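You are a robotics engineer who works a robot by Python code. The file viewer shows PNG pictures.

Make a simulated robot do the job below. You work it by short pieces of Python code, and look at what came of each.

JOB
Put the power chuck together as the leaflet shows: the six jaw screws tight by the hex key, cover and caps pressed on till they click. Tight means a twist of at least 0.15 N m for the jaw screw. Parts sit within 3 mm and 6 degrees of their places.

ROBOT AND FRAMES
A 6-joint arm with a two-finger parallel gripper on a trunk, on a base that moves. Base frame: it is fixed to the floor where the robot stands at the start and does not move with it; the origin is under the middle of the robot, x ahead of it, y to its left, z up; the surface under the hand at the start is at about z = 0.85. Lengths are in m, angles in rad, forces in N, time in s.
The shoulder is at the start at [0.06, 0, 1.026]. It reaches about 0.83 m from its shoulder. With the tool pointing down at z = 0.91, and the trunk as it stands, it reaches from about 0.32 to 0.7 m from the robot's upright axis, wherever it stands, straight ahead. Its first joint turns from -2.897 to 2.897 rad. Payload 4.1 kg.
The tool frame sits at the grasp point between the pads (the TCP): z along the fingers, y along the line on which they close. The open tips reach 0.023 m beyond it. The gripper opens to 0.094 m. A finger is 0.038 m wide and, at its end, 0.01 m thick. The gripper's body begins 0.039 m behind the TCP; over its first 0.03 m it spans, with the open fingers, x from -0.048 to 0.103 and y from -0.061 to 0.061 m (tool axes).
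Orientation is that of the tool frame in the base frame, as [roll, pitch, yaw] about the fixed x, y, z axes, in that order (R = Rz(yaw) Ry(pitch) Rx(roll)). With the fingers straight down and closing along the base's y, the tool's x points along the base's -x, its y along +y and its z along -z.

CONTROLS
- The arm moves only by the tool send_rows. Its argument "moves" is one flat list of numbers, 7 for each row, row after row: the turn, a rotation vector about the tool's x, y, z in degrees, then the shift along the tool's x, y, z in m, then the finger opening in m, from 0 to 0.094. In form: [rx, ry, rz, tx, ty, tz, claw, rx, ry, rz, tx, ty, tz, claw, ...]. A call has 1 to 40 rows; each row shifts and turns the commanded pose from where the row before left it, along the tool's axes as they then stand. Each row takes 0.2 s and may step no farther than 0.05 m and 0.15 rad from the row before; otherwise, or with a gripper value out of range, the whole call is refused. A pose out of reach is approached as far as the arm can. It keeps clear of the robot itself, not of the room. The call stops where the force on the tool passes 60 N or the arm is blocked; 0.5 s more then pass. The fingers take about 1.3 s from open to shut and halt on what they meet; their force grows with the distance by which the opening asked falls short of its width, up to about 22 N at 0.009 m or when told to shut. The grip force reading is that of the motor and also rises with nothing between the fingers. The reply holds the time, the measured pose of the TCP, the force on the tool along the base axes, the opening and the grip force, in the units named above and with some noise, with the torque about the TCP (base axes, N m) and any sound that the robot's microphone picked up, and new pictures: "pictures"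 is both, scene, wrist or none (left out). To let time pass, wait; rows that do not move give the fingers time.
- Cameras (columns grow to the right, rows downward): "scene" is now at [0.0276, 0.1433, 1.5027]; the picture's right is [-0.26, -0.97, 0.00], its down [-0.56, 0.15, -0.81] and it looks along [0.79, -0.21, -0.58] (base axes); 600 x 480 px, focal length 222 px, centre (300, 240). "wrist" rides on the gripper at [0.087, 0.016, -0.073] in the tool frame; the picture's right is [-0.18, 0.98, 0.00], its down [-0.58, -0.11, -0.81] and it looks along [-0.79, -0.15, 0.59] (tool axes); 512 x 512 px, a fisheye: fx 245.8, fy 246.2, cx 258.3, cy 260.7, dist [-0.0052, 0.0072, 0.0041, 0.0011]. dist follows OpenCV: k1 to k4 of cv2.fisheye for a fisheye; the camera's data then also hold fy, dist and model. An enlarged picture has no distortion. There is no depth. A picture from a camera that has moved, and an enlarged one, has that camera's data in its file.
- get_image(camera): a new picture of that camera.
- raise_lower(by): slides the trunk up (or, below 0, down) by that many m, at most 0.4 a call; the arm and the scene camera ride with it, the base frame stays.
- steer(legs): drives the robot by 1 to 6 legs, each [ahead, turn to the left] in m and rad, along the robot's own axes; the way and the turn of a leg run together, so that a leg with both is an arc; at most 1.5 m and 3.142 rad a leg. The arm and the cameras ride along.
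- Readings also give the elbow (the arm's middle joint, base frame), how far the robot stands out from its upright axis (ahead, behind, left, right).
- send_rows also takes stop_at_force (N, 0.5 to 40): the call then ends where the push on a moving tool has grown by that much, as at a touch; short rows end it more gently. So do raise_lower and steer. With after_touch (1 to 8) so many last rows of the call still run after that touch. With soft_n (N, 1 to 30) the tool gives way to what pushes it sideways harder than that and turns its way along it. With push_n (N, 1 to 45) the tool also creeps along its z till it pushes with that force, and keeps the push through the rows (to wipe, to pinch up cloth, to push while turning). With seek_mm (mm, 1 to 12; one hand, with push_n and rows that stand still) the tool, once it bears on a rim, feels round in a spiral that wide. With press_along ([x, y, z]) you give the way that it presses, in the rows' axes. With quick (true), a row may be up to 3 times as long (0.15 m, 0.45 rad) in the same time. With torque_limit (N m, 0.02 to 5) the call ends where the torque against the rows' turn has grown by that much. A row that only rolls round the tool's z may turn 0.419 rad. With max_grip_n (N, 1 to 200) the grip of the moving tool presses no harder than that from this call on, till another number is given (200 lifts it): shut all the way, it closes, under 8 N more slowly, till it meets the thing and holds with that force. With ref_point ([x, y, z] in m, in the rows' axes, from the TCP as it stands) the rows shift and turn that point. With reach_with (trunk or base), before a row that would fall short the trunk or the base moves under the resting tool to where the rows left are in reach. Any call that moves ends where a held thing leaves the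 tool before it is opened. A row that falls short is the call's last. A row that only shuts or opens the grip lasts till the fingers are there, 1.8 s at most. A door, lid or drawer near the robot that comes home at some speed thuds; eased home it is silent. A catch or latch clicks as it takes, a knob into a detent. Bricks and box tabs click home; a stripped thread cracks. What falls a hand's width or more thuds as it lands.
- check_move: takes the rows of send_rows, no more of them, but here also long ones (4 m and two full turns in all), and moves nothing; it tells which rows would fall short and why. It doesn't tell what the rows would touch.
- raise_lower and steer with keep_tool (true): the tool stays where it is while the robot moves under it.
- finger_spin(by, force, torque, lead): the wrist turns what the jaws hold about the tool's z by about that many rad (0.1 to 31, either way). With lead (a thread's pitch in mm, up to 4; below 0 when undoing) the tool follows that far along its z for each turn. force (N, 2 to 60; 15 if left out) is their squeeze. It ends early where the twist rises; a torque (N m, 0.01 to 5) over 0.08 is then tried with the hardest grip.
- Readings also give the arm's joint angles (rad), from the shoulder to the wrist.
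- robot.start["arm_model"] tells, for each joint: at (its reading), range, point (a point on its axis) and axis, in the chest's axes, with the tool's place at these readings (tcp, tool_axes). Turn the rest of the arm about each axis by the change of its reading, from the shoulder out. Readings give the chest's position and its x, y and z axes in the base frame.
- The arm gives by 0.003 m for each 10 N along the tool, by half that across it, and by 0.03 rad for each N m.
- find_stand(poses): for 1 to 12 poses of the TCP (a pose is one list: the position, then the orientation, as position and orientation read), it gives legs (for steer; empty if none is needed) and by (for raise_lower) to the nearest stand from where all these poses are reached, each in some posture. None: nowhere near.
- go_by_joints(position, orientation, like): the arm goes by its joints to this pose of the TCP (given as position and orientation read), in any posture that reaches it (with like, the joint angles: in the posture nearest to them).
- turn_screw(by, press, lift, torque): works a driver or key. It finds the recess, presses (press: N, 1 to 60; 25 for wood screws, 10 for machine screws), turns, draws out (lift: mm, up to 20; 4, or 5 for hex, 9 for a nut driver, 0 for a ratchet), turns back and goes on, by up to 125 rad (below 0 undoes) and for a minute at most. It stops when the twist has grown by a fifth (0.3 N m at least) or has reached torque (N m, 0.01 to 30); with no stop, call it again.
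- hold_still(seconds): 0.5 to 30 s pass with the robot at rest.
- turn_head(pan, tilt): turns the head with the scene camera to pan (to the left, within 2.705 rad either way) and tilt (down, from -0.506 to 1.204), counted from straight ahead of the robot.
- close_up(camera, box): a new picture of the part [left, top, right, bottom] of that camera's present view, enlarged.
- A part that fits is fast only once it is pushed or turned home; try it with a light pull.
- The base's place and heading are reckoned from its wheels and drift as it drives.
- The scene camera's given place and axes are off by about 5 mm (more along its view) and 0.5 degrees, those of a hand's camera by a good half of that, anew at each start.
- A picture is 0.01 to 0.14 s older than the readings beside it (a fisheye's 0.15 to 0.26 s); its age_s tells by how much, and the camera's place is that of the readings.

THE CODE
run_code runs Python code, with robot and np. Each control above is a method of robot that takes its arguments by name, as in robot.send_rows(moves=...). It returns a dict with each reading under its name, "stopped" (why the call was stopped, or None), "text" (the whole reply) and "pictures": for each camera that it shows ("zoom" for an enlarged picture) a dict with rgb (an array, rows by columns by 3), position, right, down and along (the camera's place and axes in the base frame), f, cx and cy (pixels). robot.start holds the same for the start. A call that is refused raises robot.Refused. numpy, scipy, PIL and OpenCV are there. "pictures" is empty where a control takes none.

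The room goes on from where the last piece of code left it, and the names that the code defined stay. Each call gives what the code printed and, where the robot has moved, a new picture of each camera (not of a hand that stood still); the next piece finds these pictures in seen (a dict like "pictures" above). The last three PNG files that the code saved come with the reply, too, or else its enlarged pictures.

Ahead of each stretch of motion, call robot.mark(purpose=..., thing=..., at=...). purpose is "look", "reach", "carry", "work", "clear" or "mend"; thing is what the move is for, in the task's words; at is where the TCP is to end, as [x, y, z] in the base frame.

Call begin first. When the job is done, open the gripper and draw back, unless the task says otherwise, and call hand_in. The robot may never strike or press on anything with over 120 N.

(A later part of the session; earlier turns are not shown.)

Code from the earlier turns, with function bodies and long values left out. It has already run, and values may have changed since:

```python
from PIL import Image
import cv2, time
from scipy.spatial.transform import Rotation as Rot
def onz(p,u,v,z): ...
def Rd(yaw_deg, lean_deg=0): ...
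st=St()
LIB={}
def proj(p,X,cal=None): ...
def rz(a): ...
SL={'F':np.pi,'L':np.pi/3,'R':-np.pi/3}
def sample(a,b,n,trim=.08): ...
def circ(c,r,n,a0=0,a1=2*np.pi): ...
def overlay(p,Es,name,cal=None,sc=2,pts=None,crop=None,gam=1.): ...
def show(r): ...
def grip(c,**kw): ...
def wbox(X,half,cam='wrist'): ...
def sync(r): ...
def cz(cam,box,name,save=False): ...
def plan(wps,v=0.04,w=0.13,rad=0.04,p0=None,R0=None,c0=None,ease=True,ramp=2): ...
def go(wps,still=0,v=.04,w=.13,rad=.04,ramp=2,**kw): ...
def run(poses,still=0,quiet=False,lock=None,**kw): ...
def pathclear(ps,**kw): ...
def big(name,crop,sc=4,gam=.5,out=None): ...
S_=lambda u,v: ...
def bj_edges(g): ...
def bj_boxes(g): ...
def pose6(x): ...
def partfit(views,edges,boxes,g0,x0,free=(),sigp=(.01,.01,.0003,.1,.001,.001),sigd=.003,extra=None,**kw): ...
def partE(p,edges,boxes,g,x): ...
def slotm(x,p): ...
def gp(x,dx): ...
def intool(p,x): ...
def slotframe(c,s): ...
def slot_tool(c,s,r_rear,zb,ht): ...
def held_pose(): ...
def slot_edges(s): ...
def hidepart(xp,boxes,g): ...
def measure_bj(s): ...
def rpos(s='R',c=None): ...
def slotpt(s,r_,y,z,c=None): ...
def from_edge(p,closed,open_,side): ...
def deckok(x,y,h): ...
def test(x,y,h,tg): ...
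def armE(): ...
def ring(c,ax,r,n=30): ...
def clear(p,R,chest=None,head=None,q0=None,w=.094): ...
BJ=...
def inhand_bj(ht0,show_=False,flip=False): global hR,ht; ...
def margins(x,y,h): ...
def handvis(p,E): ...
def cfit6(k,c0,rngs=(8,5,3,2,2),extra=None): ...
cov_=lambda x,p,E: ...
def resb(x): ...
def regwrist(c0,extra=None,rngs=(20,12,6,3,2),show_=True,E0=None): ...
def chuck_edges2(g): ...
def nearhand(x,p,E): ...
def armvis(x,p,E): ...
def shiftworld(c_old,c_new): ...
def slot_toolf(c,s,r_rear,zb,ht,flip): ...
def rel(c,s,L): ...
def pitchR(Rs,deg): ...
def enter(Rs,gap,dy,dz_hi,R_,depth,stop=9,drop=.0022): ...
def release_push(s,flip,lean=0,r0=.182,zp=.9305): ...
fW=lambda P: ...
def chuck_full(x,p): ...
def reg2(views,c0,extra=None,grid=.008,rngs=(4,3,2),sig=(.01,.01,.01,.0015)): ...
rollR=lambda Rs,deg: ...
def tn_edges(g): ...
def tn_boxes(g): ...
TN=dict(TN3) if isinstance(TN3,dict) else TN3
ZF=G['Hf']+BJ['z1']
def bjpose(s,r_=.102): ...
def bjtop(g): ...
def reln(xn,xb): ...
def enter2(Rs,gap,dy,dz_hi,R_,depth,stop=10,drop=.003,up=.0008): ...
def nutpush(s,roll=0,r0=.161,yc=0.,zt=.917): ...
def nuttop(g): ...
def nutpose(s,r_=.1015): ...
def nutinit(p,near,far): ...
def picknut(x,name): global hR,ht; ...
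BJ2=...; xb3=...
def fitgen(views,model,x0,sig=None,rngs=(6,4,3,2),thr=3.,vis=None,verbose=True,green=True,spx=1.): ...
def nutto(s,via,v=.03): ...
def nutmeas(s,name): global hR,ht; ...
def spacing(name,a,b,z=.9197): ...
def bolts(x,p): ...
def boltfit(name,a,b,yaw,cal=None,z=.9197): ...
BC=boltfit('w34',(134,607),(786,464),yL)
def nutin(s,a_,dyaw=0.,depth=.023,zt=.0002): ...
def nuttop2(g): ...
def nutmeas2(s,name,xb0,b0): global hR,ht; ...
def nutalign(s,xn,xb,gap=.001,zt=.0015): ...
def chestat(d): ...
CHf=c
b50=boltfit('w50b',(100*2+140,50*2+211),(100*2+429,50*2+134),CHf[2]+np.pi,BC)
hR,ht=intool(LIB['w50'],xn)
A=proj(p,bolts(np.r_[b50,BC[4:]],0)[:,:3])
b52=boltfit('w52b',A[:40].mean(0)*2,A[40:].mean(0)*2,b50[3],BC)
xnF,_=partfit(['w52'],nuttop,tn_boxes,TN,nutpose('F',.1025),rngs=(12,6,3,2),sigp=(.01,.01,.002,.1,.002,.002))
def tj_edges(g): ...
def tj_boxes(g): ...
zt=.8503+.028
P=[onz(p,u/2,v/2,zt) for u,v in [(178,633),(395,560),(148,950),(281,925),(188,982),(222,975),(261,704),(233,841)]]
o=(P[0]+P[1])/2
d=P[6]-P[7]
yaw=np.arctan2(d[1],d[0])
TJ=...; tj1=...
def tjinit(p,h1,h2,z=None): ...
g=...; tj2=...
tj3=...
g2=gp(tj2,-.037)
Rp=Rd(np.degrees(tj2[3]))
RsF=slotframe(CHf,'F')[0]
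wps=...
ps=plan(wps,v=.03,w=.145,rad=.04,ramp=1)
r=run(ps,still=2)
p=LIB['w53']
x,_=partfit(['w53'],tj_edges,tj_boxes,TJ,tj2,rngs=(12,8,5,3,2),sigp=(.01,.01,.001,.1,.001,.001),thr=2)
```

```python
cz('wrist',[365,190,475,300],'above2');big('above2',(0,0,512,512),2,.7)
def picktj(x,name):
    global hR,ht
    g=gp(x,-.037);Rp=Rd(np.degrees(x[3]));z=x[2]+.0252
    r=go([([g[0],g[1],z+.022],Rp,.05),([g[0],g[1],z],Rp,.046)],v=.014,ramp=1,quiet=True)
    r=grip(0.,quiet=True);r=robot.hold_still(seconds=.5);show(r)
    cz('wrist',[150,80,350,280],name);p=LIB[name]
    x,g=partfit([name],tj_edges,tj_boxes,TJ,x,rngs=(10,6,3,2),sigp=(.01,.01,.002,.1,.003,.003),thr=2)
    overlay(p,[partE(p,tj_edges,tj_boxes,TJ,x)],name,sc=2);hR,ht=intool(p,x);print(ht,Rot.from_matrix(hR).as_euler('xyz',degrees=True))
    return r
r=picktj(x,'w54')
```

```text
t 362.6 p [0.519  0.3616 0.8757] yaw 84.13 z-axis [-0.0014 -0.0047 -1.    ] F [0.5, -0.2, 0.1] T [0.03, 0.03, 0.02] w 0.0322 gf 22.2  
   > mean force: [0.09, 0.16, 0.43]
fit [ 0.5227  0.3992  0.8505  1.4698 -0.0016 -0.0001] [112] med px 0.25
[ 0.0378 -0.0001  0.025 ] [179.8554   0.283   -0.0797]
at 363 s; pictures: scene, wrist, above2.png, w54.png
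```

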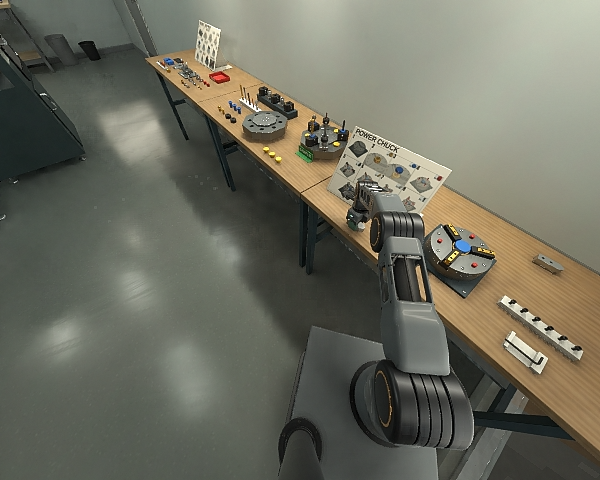

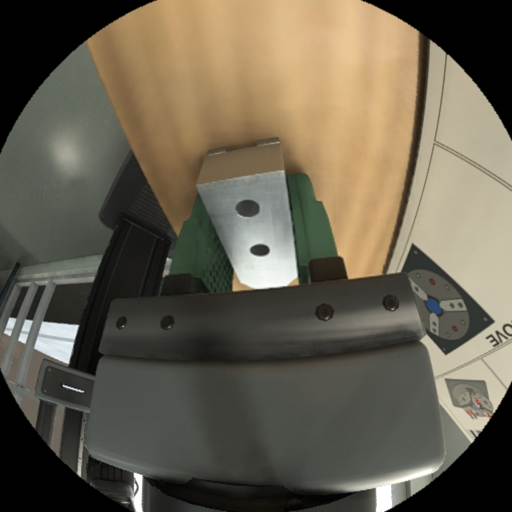

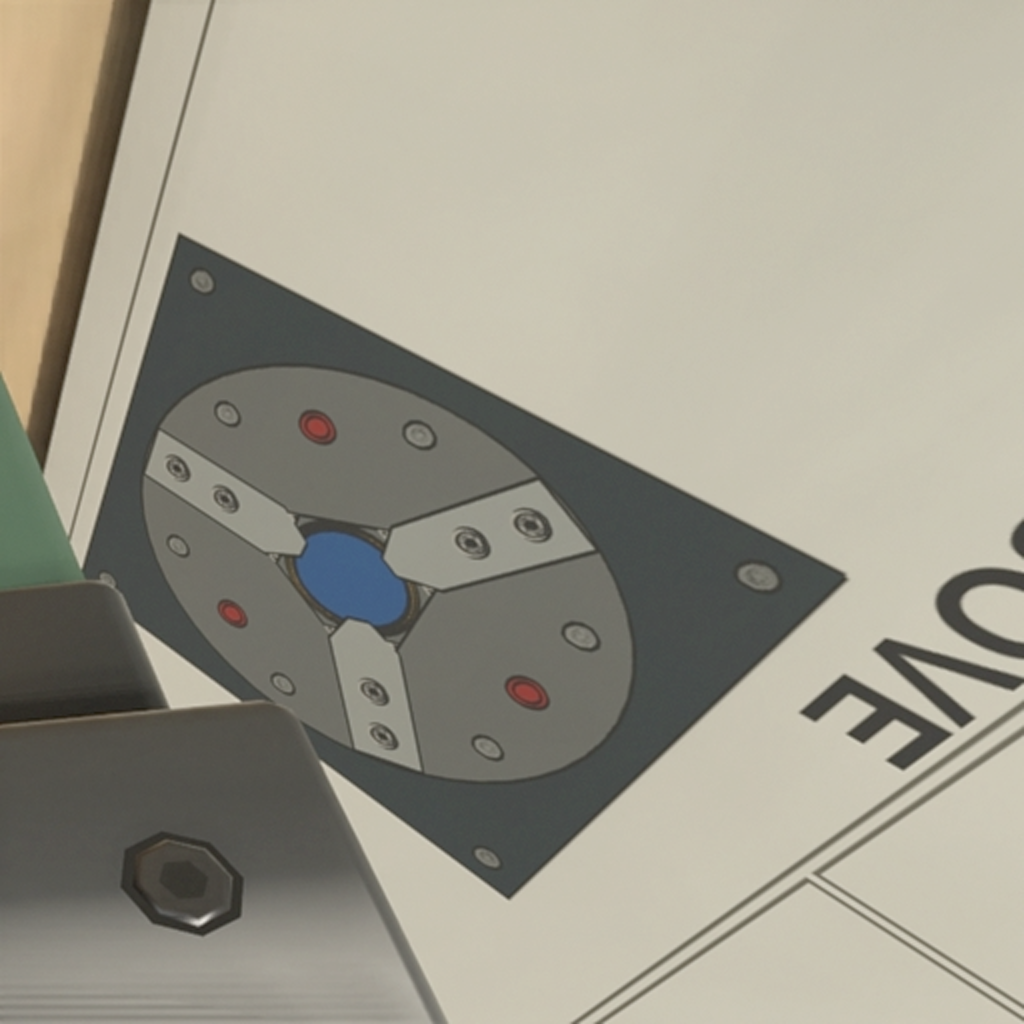

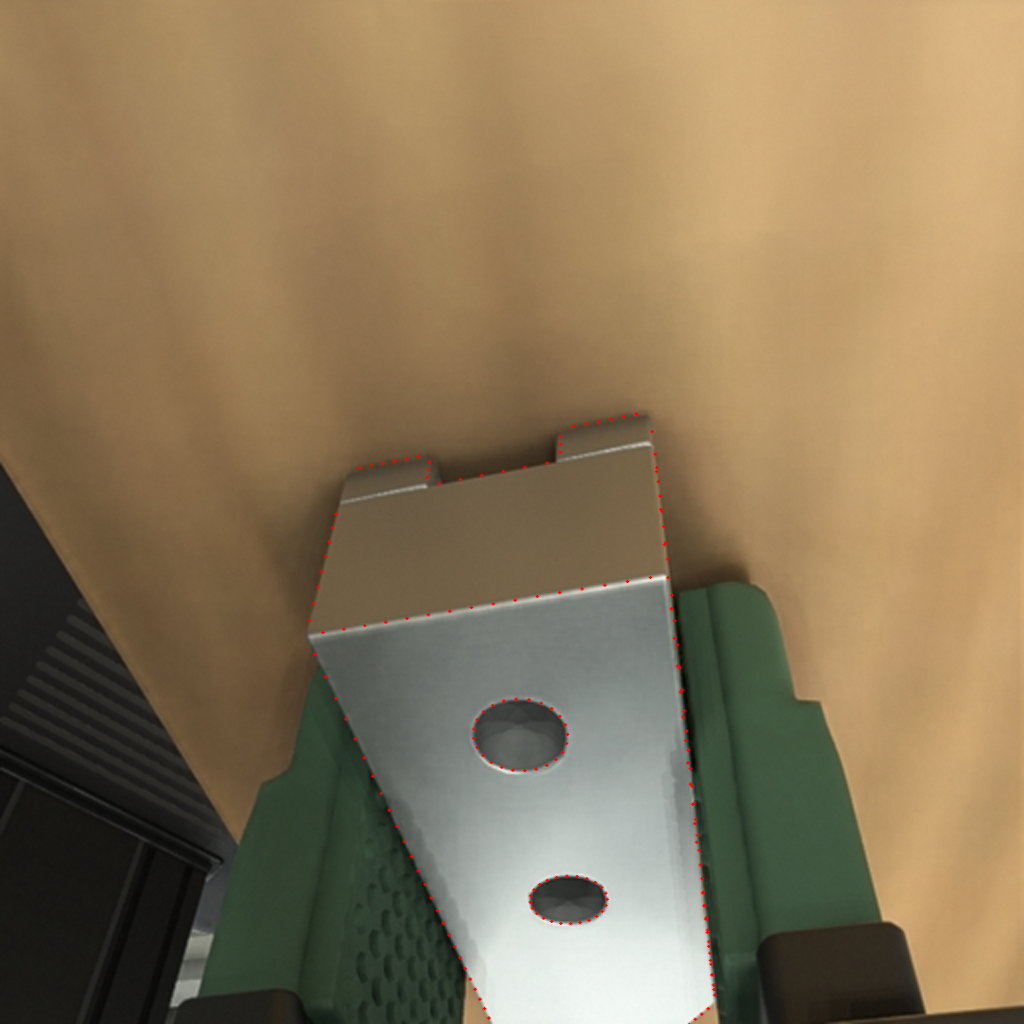

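```python
px=np.float32([(228,413),(178,545),(283,684),(487,747),(580,636),(419,435)]);W=[]
for k in range(3):
    for s_ in (-1,1): W.append((rz(k*2*np.pi/3)@[.0745,s_*.0473,0])[:2])
Hh,_=cv2.findHomography(px,np.float32(W));f=lambda P:cv2.perspectiveTransform(np.float32(P)[None],Hh)[0]
print('res',np.abs(f(px)-W).max(),'screws',np.linalg.norm(f([(177,467),(225,498),(531,525),(472,543),(383,736),(374,692)]),axis=1),'rim',np.linalg.norm(f([(300,365),(632,660),(480,781),(143,500)]),axis=1),'plate',f([(180,235),(846,578),(509,897)]))
ZT=ZF+TN['H']
def tjtool(s,r_rear,zb,y=0,dyaw=0):
    Rs=slotframe(CHf,s)[0];Rt=rz(dyaw)@Rs@hR.T;return slotpt(s,r_rear,y,zb)-Rt@ht,Rt
pF,RF=tjtool('F',.1025,ZT+.005,-.0005)
wps=[(st.cp+[0,0,.02],),([.53,.20,.935],Rd(120)),([.555,.08,.985],Rd(155)),(pF+[-.003,.015,.008],RF),(pF,RF)]
ps=plan([(st.cp+[0,0,.006],)],v=.003,ramp=1);ps+=plan(wps,p0=ps[-1][0],v=.014,w=.08,rad=.03,ramp=3);pathclear(ps);print(len(ps))
for p,R,c in ps[::3]:
    q=np.array([p+R@(ht+hR@[x_,y_,0]) for x_ in (0,-.04,-.067) for y_ in (-.016,.016)]);print(np.round(p,3),round(np.linalg.norm(q[:,:2]-CHf[:2],axis=1).min(),3),round(q[:,2].min(),4))
```

```text
res 0.0007231979253044763 screws [0.0884 0.0622 0.0886 0.0627 0.0881 0.0624] rim [0.1051 0.105  0.1045 0.1046] plate [[ 0.1201 -0.1196]
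 [-0.1216 -0.1205]
 [-0.1201  0.1182]]
min clearance (0.058, 'hand') ik err 0.0 end q [ 0.46  0.85  0.    1.39 -0.    0.89  0.19]
35
[0.519 0.362 0.877] 0.355 0.8518
[0.519 0.362 0.885] 0.355 0.8597
[0.52  0.346 0.899] 0.341 0.8736
[0.523 0.302 0.91 ] 0.3 0.8847
[0.526 0.263 0.92 ] 0.263 0.8943
[0.528 0.223 0.929] 0.228 0.904
[0.533 0.185 0.942] 0.191 0.9162
[0.541 0.147 0.957] 0.153 0.9315
[0.549 0.11  0.972] 0.118 0.9469
[0.558 0.073 0.982] 0.084 0.957
[0.572 0.03  0.98 ] 0.048 0.9549
[0.579 0.007 0.973] 0.039 0.9479
at 363 s; pictures: none, as the robot has not moved
```

```python
robot.mark(purpose='carry',thing='top jaw',at=list(pF+[0,0,-.0095]))
r=run(ps,still=3)
def rearE(g):
    # base jaw's rear face and the nut's rear end, in the base jaw's frame
    a,H,s,sb,z1,z2=[g[k] for k in ('a','H','s','sb','z1','z2')];E=[];xo=g['xo'];yo=g['yo'];Hn=z1+TN['H']
    for k in (1,-1):
        E+=[sample([0,k*a,H],[-.03,k*a,H],16,.04),sample([0,k*s,H],[0,k*a,H],8,.15),sample([0,k*a,H],[0,k*a,.023],8),sample([xo-.002,yo+k*TN['a'],Hn],[xo-.03,yo+k*TN['a'],Hn],16,.04)]
    E+=[sample([xo,yo-.004,Hn],[xo,yo+.004,Hn],10),sample([xo,yo-.006,z1],[xo,yo+.006,z1],10)]
    return np.vstack(E)
cz('wrist',[150,60,350,260],'w55');big('w55',(0,0,512,512),2,.55);cz('wrist',[195,95,305,205],'w55z');big('w55z',(0,0,512,512),2,.5)
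```

```text
t 370.3 p [0.5784 0.0048 0.9706] yaw 171.16 z-axis [ 0.0093 -0.0066 -0.9999] F [0.4, -0.4, -1.8] T [0.01, 0.03, -0.02] w 0.0322 gf 21.8  
   > mean force: [-0.07, 0.15, -1.71]
   cam-cmd [-1.8  2.5 -1.5] tcp-cmd [-1.2  1.2 -1.4] deg [-0.19 -0.27 -0.2 ] q [0.454, 0.845, 0.0, 1.41, -0.007, 0.878, 0.201] chest z 1.1528
at 370 s; pictures: scene, wrist, w55.png, w55z.png
```

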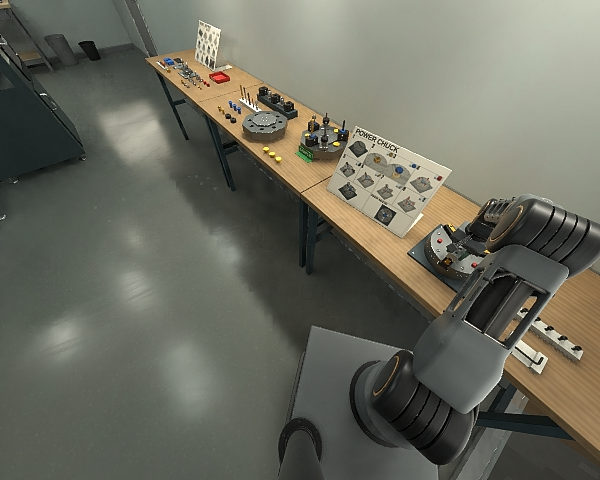

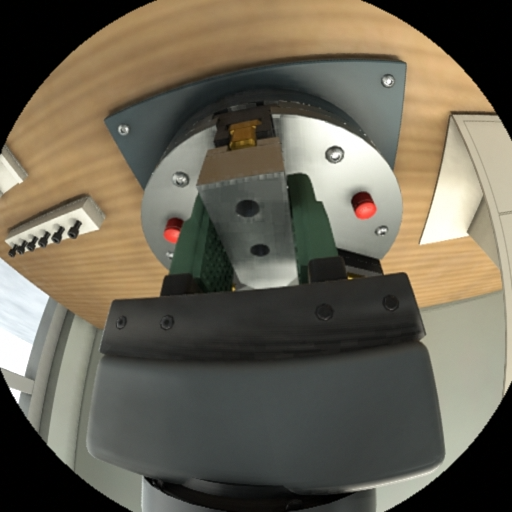

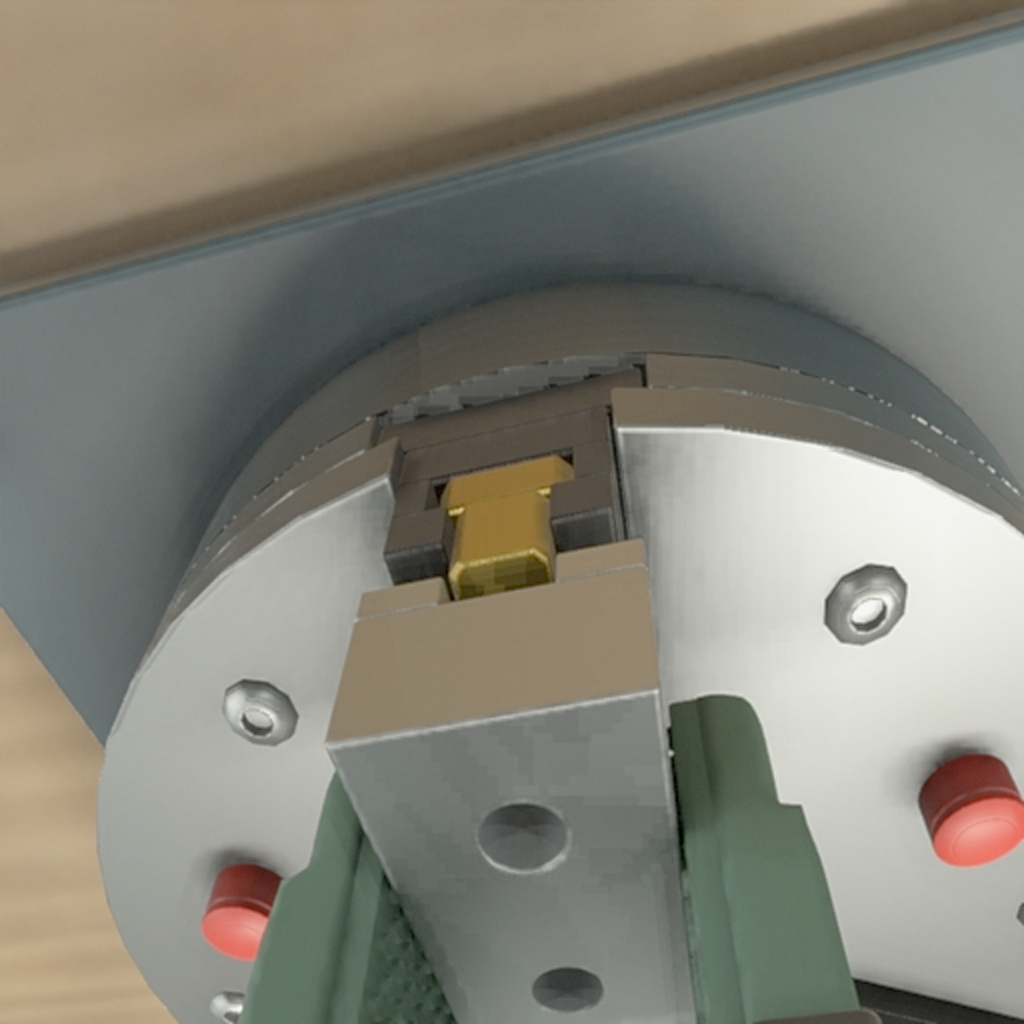

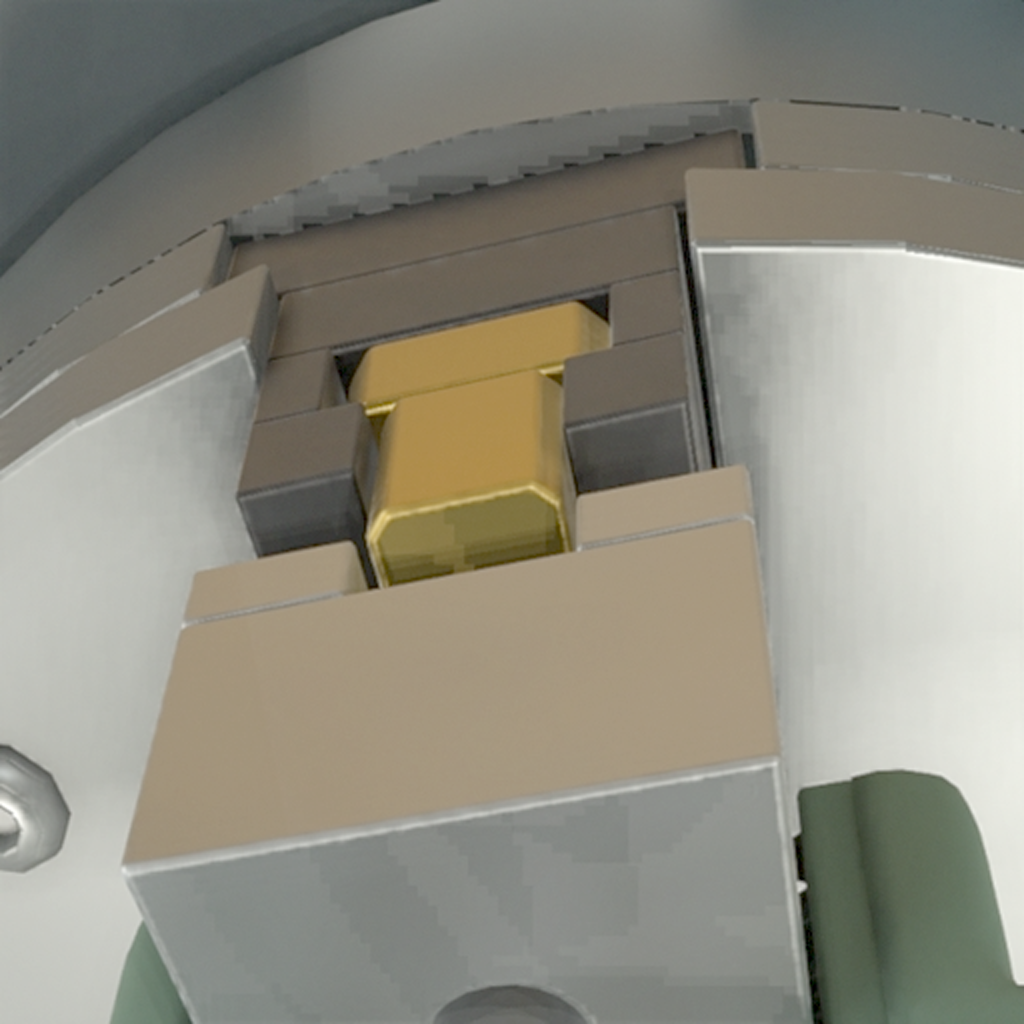

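```python
def rear_boxes(g): return bj_boxes(g)+[([g['xo']-.055,g['yo']-TN['a'],0],[g['xo'],g['yo']+TN['a'],g['z1']+TN['H']])]
def tjmeas(s,name,b0=None,xb0=None):
    global hR,ht
    p=LIB[name]
    xt,_=partfit([name,name+'z'],tj_edges,tj_boxes,TJ,held_pose(),rngs=(5,3,2),sigp=(.001,.001,.001,.01,.005,.01),thr=2,verbose=False);hR,ht=intool(p,xt);print('in tool',ht,Rot.from_matrix(hR).as_euler('xyz',degrees=True))
    b0=np.r_[slotpt(s,.0745,0,.9192),CHf[2]+SL[s]] if b0 is None else b0
    for it in range(2):
        x=fitgen([name],bolts,np.r_[b0,BC[4],.0059],sig=(.01,.01,.003,.05,1e-5,.0001),rngs=(12,8,5,3,2) if it==0 else (3,2),thr=2,green=False,verbose=it==1);b0=x[:4]
    Rb=rz(b0[3]);x0=np.r_[b0[:3]+Rb@[.0272,0,xb3[2]-.9197],b0[3],0,0] if xb0 is None else np.r_[xb0[:2],b0[2]+xb3[2]-.9197,xb0[3],0,0]
    xb,g=partfit([name+'z'],rearE,rear_boxes,dict(BJ2,xo=0.,yo=0.),x0,free=('xo','yo'),sigd=.0006,rngs=(12,8,5,3,2),sigp=(.003,.003,.0002,.006,.001,.001),thr=1.5,extra=hidepart(xt,tj_boxes,TJ))
    Rb=rz(xb[3]);tn_=xb[:3]+Rb@[g['xo'],g['yo'],0];Rt,tt=pose6(xt)
    a=(tt-tn_)@Rb-[0,0,BJ2['H']];b=(tt+Rt@[-.055,0,0]-tn_)@Rb-[0,0,BJ2['H']];print('jaw rear vs nut',np.round(a*1e3,2),'at nut front',np.round(b*1e3,2),'bj vs bolts',np.round((xb[:3]-b0[:3])@rz(b0[3])*1e3,2),round(np.degrees(xb[3]-b0[3]),2))
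    overlay(p,[bolts(np.r_[b0,BC[4:]],0),partE(p,tj_edges,tj_boxes,TJ,xt)],'a',sc=2,gam=.6)
    E=partE(p,rearE,rear_boxes,g,xb);E=E[hidepart(xt,tj_boxes,TJ)(0,p,E)]
    overlay(LIB[name+'z'],[partE(p,tj_edges,tj_boxes,TJ,xt),E],'b',sc=2,gam=.5)
    return xt,xb,g,b0,a,b
xt,xb,g,b55,a,b=tjmeas('F','w55')
```

```text
in tool [ 0.0375 -0.0002  0.0253] [179.7799   0.2516  -0.1234]
fit [0.5697 0.0052 0.9182 2.9912 0.0473 0.0059] [77] med px 0.35
fit [ 0.5422  0.0099  0.8956  2.9971  0.0002 -0.0006 -0.0004 -0.    ] [47] med px 0.44
{'xo': -0.43, 'yo': -0.0}
jaw rear vs nut [ 1.15 -0.27  9.11] at nut front [-53.85   0.16   9.43] bj vs bolts [ 27.88  -0.52 -22.61] 0.34
at 370 s; pictures: a.png, b.png
```

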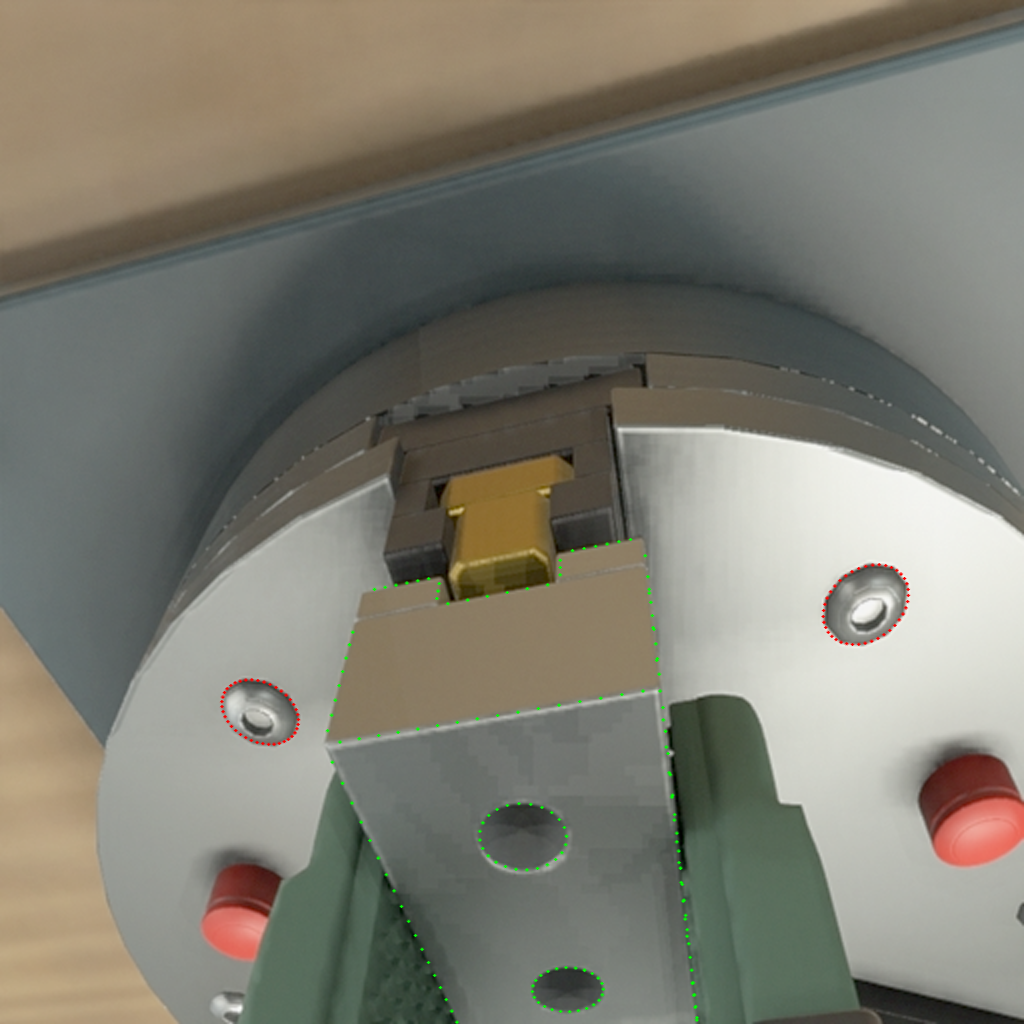

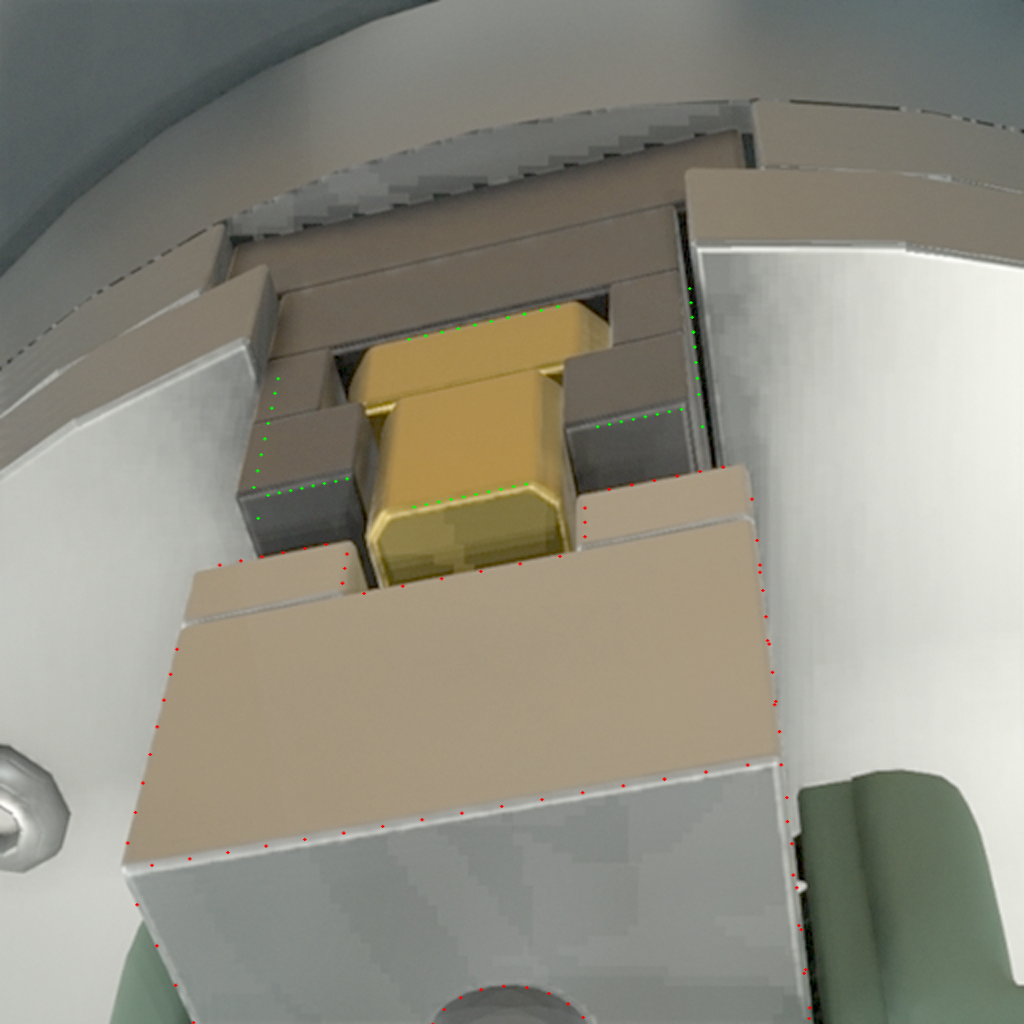

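```python
def corners(name,b0,xt,bj,nut,rails,outer=None):
    p=LIB[name];Rb=rz(b0[3]);zb=b0[2]+xb3[2]-.9197;f=lambda uv,z:(onz(p,uv[0]/2,uv[1]/2,z)-b0[:3])@Rb*1e3
    for nm,P,z in (('bj',bj,zb+BJ2['H']),('nut',nut,zb+BJ['z1']+TN['H']),('rails',rails,xt[2]),('outer',outer,xt[2])):
        if P is None: continue
        A,B=f(P[0],z),f(P[1],z);print(nm,'mid',np.round((A+B)/2,2),'width',round(np.linalg.norm(A-B),2))
corners('w55z',b55,xt,[(238,494),(689,402)],[(366,538),(568,508)],[(354,541),(576,496)],[(192,572),(748,464)])
print('nut rear edge',np.round((onz(LIB['w55z'],460/2,500/2,b55[2]+xb3[2]-.9197+BJ['z1']+TN['H'])-b55[:3])@rz(b55[3])*1e3,2))
print('yaw jaw-bolts',np.degrees(xt[3]-b55[3]),'nut yaw-bolts earlier',np.degrees(xnF[3]-b50[3]),'chuck',np.degrees(CHf[2]+np.pi-b55[3]))
```

```text
bj mid [28.17  0.13 17.52] width 27.58
nut mid [25.86  0.08 21.74] width 12.14
rails mid [28.54 -0.65 26.76] width 12.82
outer mid [28.52 -0.6  26.76] width 32.05
nut rear edge [27.24  0.12 21.74]
yaw jaw-bolts -0.09925150851431792 nut yaw-bolts earlier 0.2192462514698 chuck 0.057034174912847624
at 370 s; pictures: none, as the robot has not moved
```

```python
def tjdown(xt,yaw,dr,dy,dyaw,h,stop=5):
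    Rb=rz(yaw);Rt,tt=pose6(xt);dR=rz(xt[3]+np.radians(dyaw))@Rt.T;R_=dR@st.cR
    a=tt+Rb@[dr,dy,0]-dR@(tt-st.p);c0=st.cp.copy()
    ps=[(a+[0,0,-.001],R_,0.)]+plan([(a+[0,0,-h-.0015],)],p0=a+[0,0,-.001],R0=R_,v=.0014,ramp=0)
    r=run(ps,stop_at_force=stop);print('moved',(st.m-c0)@Rb,(st.cp-c0)@Rb);r=robot.hold_still(seconds=.5);show(r);return r
robot.mark(purpose='carry',thing='top jaw',at=list(st.cp+[0,0,-.0092]))
r=tjdown(xt,b55[3],-.0007,.0007,.3,.0092)
cz('wrist',[150,60,350,260],'w56');cz('wrist',[195,95,305,205],'w56z');big('w56z',(0,0,512,512),2,.5)
```

```text
t 372.1 p [0.5791 0.0042 0.9597] yaw 171.61 z-axis [ 0.0032 -0.0008 -1.    ] F [-0.3, -0.1, 0.5] T [-0.01, -0.05, -0.03] w 0.0322 gf 22.0  
   cam-cmd [-1.  -1.3  2. ] tcp-cmd [ 0.8 -0.4  1.2] deg [ 0.07 -0.16  0.01] q [0.459, 0.871, 0.0, 1.396, 0.002, 0.871, 0.183] chest z 1.1528
moved [-0.0009  0.0014 -0.0093] [-0.0008  0.0005 -0.0109]
t 372.6 p [0.5791 0.0042 0.9597] yaw 171.61 z-axis [ 0.0032 -0.0008 -1.    ] F [0.2, -0.1, 1.5] T [-0.01, -0.01, -0.01] w 0.0322 gf 22.1  
   > mean force: [0.35, 0.14, 0.74]
at 373 s; pictures: scene, wrist, w56z.png
```

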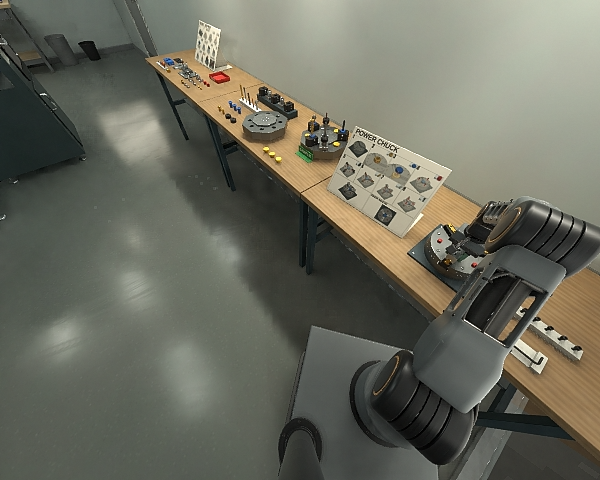

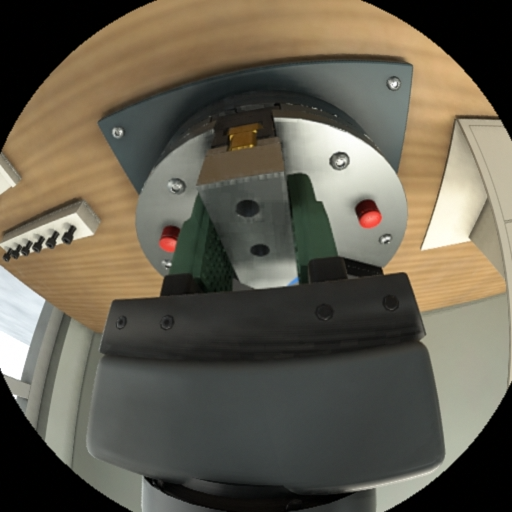

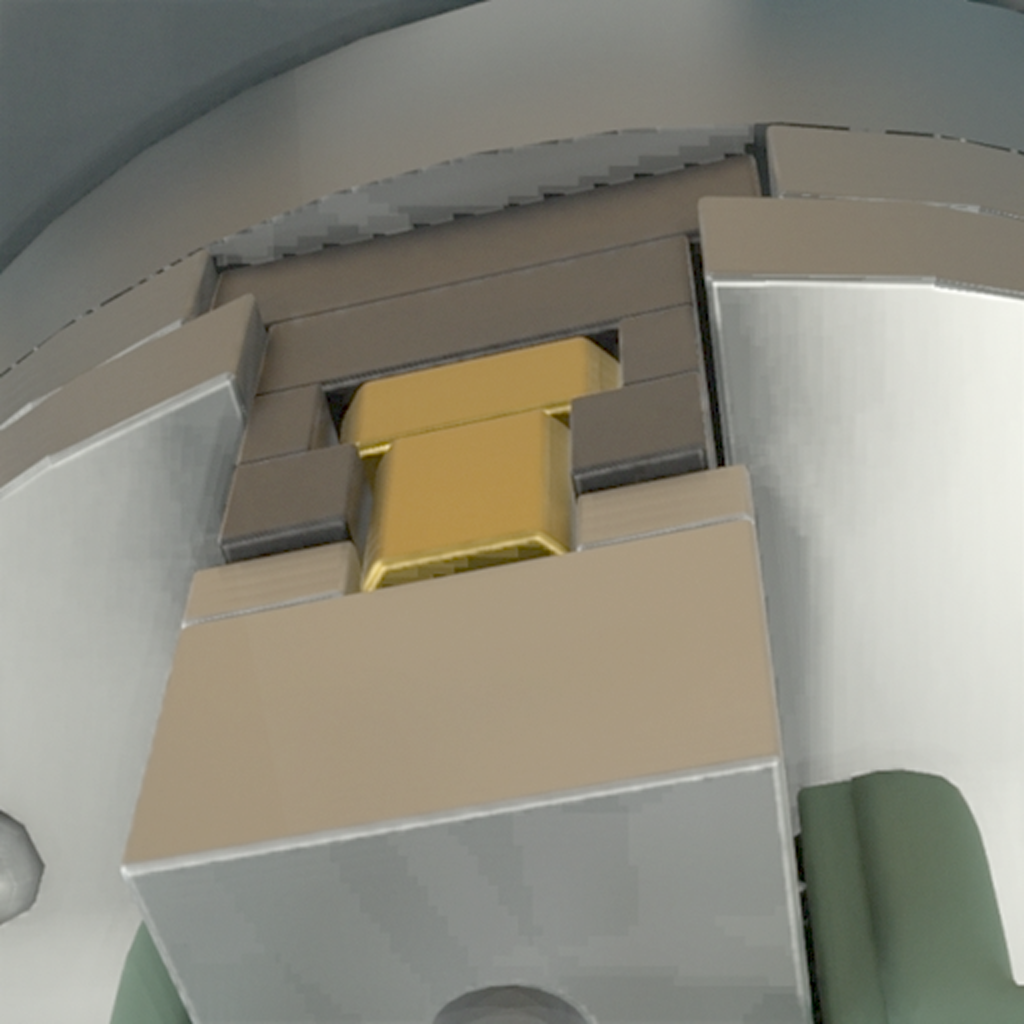

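```python
def bfit(name,b0):
    for it in range(2):
        x=fitgen([name],bolts,np.r_[b0,BC[4],.0059],sig=(.01,.01,.003,.05,1e-5,.0001),rngs=(12,8,5,3,2) if it==0 else (3,2),thr=2,green=False,verbose=it==1);b0=x[:4]
    return b0
b56=bfit('w56',b55);xt=held_pose();print('jaw bottom over bj top',xt[2]-(b56[2]+xb3[2]-.9197+BJ2['H']))
corners('w56z',b56,xt,[(221,546),(708,449)],[(361,582),(572,552)],[(354,541),(576,496)],[(192,572),(748,464)])
print('nut rear edge',np.round((onz(LIB['w56z'],460/2,546/2,b56[2]+xb3[2]-.9197+BJ['z1']+TN['H'])-b56[:3])@rz(b56[3])*1e3,2))
overlay(LIB['w56'],[bolts(np.r_[b56,BC[4:]],0),partE(LIB['w56'],tj_edges,tj_boxes,TJ,xt)],'a',sc=2,gam=.6)
cz('scene',wbox(slotpt('F',.09,0,.94),14,'scene'),'s17');big('s17',(0,0,600,480),2,.6)
```

```text
fit [0.5687 0.0055 0.9168 2.9903 0.0473 0.0059] [77] med px 0.37
jaw bottom over bj top 2.815872128403285e-05
bj mid [28.    0.26 17.52] width 27.82
nut mid [26.29  0.14 21.74] width 11.77
rails mid [26.89  0.27 17.55] width 12.81
outer mid [26.86  0.31 17.55] width 32.01
nut rear edge [27.48  0.18 21.74]
at 373 s; pictures: a.png, s17.png
```

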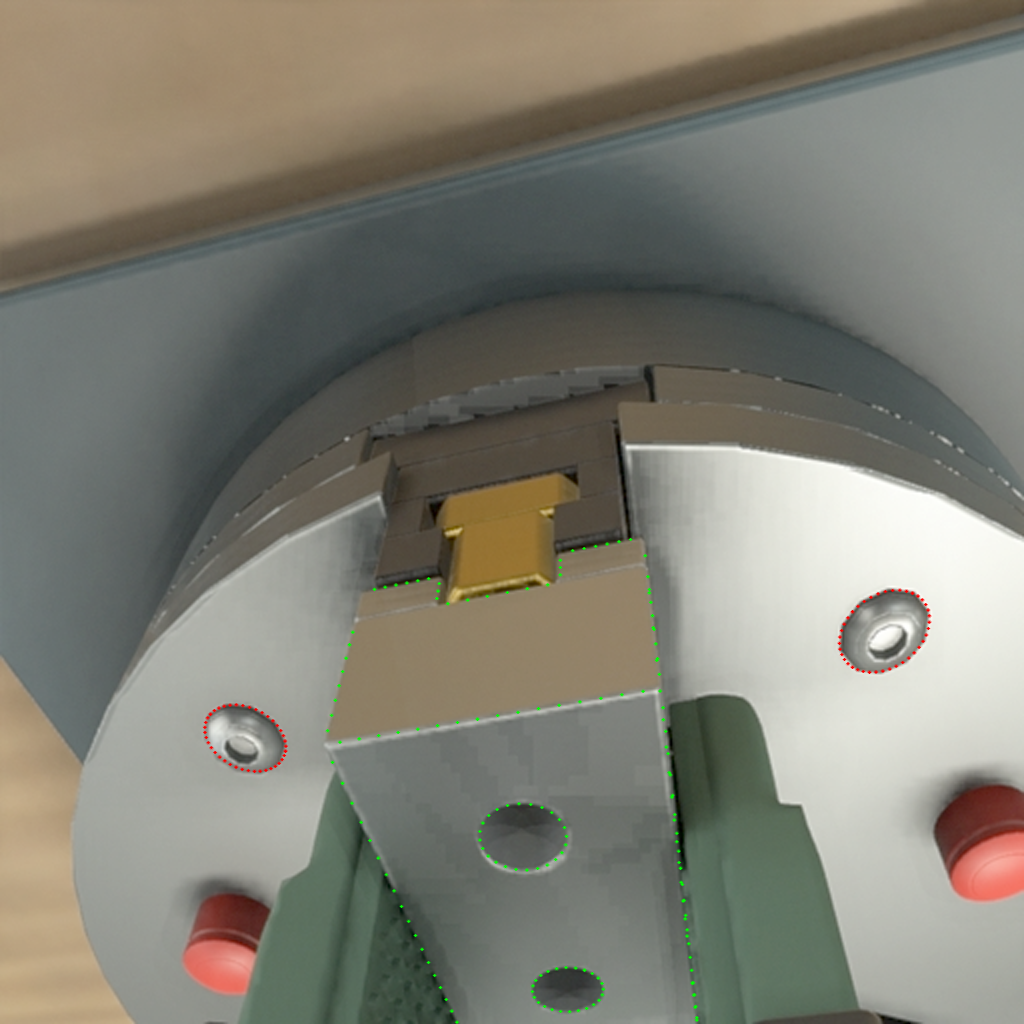

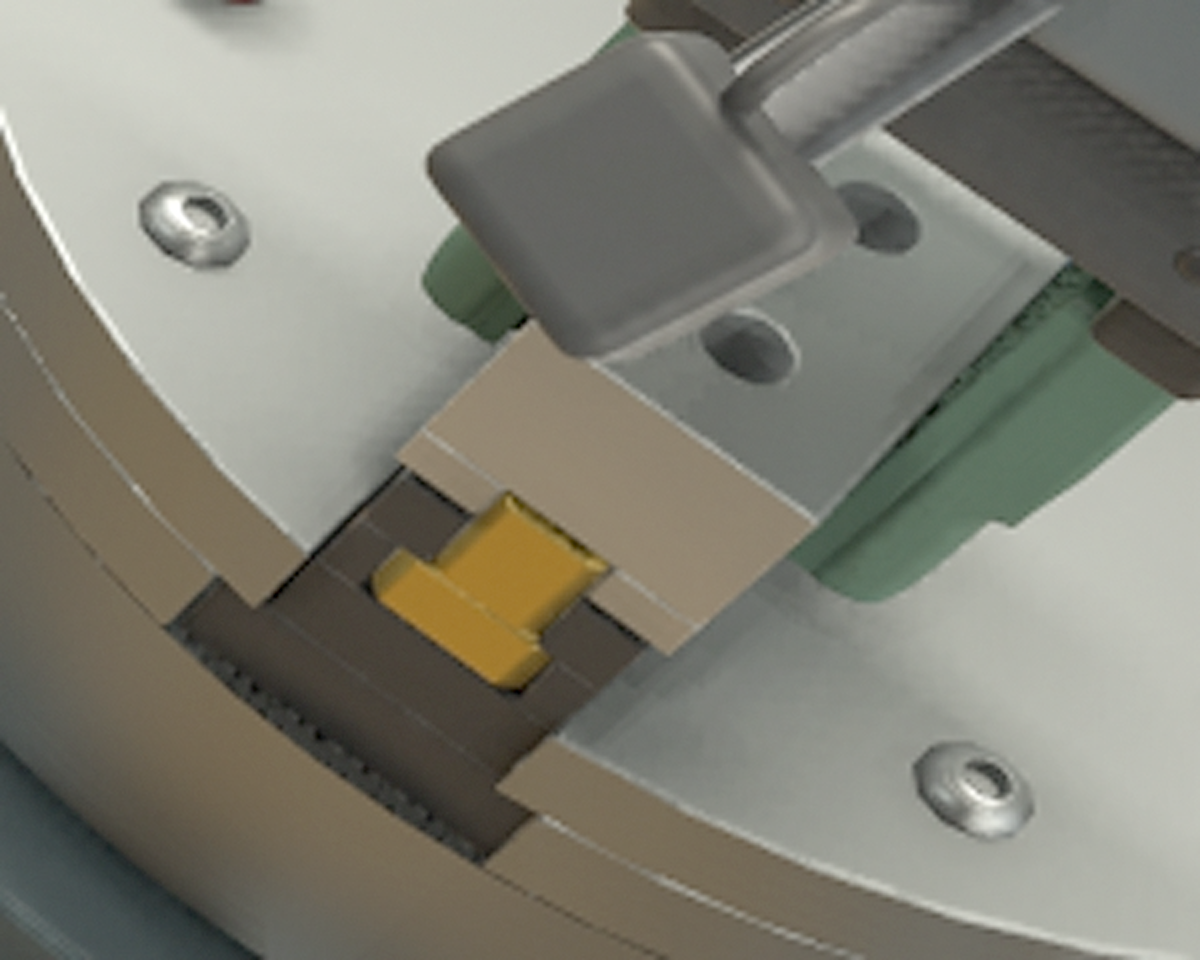

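```python
Rb=rz(b56[3]);robot.mark(purpose='work',thing='top jaw',at=list(st.cp+Rb@[.0008,0,0]))
r=run([(st.cp+Rb@[.0004,0,.0005],st.cR,0.),(st.cp+Rb@[.0008,0,.0005],st.cR,0.)],still=3)
cz('wrist',[195,95,305,205],'w57z');big('w57z',(0,0,512,512),2,.5)
CHC=np.array([.6379,-.0146,-.1528,-.0005])
def mapc(P,c0,c1): return np.r_[c1[:2],0]+rz(c1[2]-c0[2])@(np.array(P)-np.r_[c0[:2],0])
o=st.r['robot x, y, heading']
for d,t in ((.447,-.02),(.44,0),(.45,-.01)):
    h=o[2]+t;xy=np.array(o[:2])+d*np.array([np.cos(o[2]+t/2),np.sin(o[2]+t/2)]);ch=np.r_[xy,1.153]
    g1=mapc(np.r_[gp(tj1,-.037),.876],CHC,CHf);g3=mapc(np.r_[gp(tj3,-.037),.876],CHC,CHf)
    print(d,t,deckok(*xy,h),clear(g1,Rd(87),chest=ch,head=h)[2:],clear(g1+[0,0,.046],Rd(87),chest=ch,head=h)[2],clear(g3,Rd(244),chest=ch,head=h,w=.05)[:3])
print(deckok(*mapc([.3705,.1577,0],CHC,CHf)[:2],.4954))
```

```text
t 373.7 p [0.5784 0.0043 0.9602] yaw 171.61 z-axis [ 0.0029  0.002  -1.    ] F [0.4, -0.1, 1.5] T [-0.03, -0.09, -0.01] w 0.0322 gf 22.1  
   > mean force: [-0.05, 0.03, 0.35]
   cam-cmd [-1.2 -0.   1.3] tcp-cmd [ 0.2 -0.2  2.8] deg [ 0.23 -0.14  0.01] q [0.459, 0.866, 0.0, 1.403, 0.002, 0.867, 0.183] chest z 1.1528
0.447 -0.02 (np.float64(0.043), np.float64(0.04), -0.136) (0.0, array([1.3225, 1.4837, 0.    , 0.4664, 0.0001, 1.1914, 0.7806])) 0.0 (0.034, 'fore', 0.0)
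0.44 0 (np.float64(0.051), np.float64(0.047), -0.143) (0.0017, array([1.334 , 1.6086, 0.    , 0.2229, 0.0001, 1.3045, 0.7891])) 0.0 (0.03, 'fore', 0.0)
0.45 -0.01 (np.float64(0.046), np.float64(0.037), -0.134) (0.0, array([1.3381, 1.5137, 0.    , 0.4076, 0.0001, 1.2202, 0.775 ])) 0.0 (0.035, 'fore', 0.0)
(np.float64(0.044), np.float64(0.039), -0.135)
at 374 s; pictures: scene, wrist, w57z.png
```

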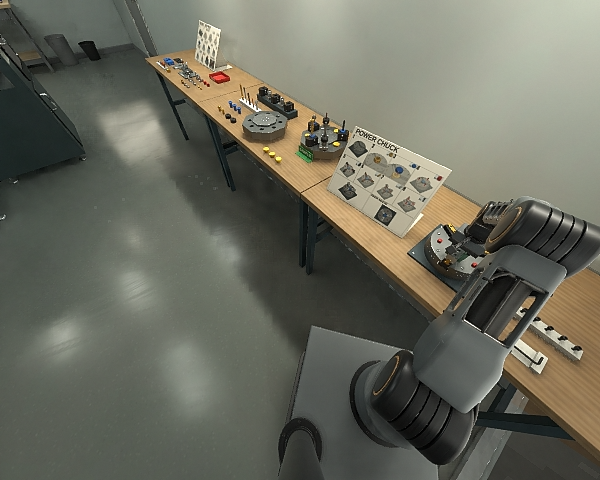

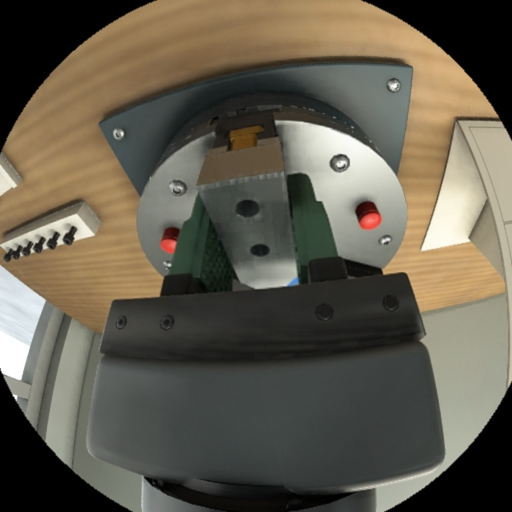

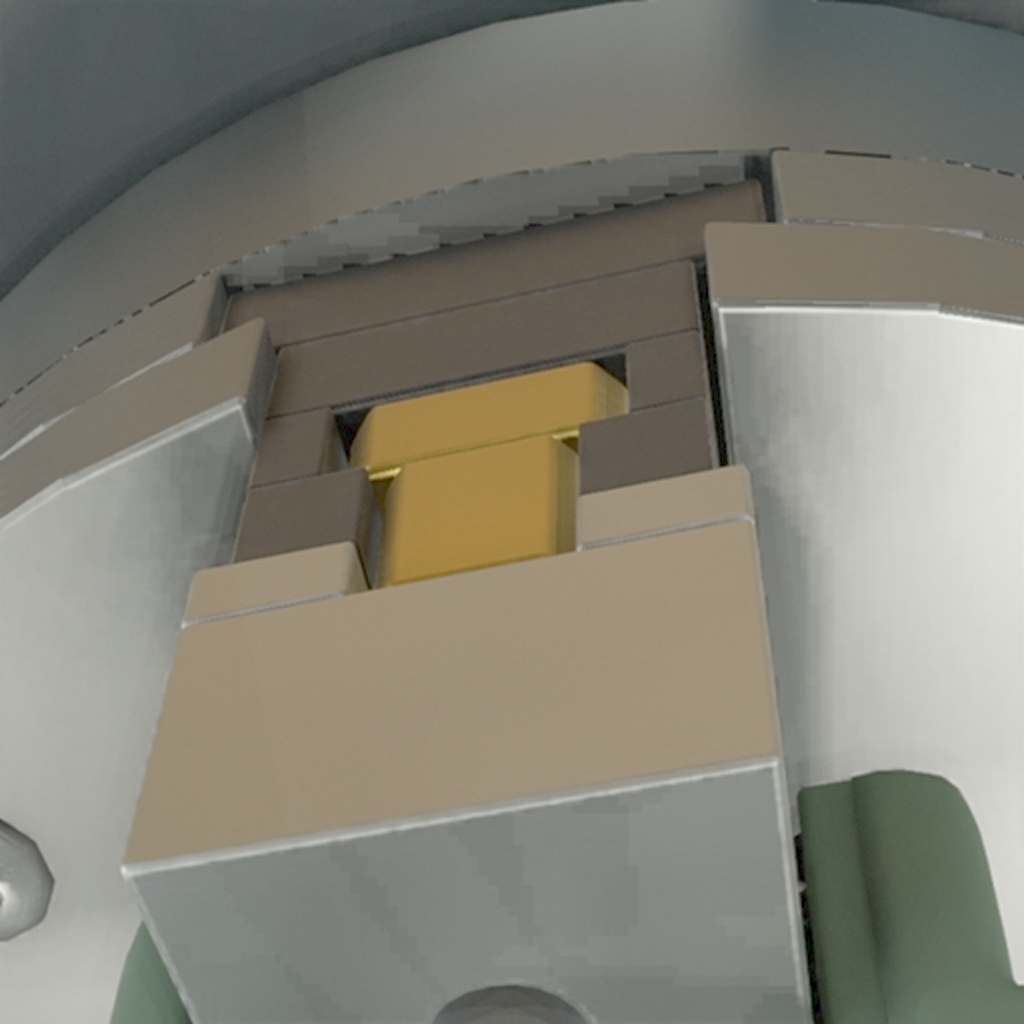

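```python
a=st.cp+Rb@[-.0004,0,-.0002]
robot.mark(purpose='clear',thing='top jaw',at=list(st.cp+[0,0,.05]))
r=run([(a,st.cR,0.),(a,st.cR,0.)],quiet=True);r=grip(.05);r=robot.hold_still(seconds=.5);sync(r);st.claw=.05
cz('wrist',[150,60,350,260],'w58');cz('wrist',[195,95,305,205],'w58z');big('w58z',(0,0,512,512),2,.5)
b58=bfit('w58',b56);p=LIB['w58']
xt,_=partfit(['w58','w58z'],tj_edges,tj_boxes,TJ,held_pose(),rngs=(8,5,3,2),sigp=(.002,.002,.002,.02,.002,.002),thr=2)
TJF=np.r_[(xt[:3]-b58[:3])@rz(b58[3]),xt[3]-b58[3]];print('top jaw vs bolts',TJF)
```

```text
t 375.9 p [0.5787 0.0042 0.96  ] yaw 171.61 z-axis [ 0.0028  0.002  -1.    ] F [0.8, 0.0, -0.1] T [0.03, -0.02, -0.02] w 0.05 gf 0.2  
   > mean force: [-0.09, -0.04, 0.18]
   cam-cmd [-1.6  0.1  1.4] tcp-cmd [-0.1 -0.   2.9] deg [ 0.23 -0.14  0.01] q [0.459, 0.866, 0.0, 1.405, 0.002, 0.867, 0.183] chest z 1.1528
fit [0.569  0.0057 0.9192 2.9884 0.0473 0.0059] [77] med px 0.38
fit [ 0.5408  0.0097  0.9369  2.9988 -0.0079 -0.0011] [146, 73] med px 0.26
top jaw vs bolts [0.0285 0.0004 0.0177 0.0105]
at 376 s; pictures: scene, wrist, w58z.png
```

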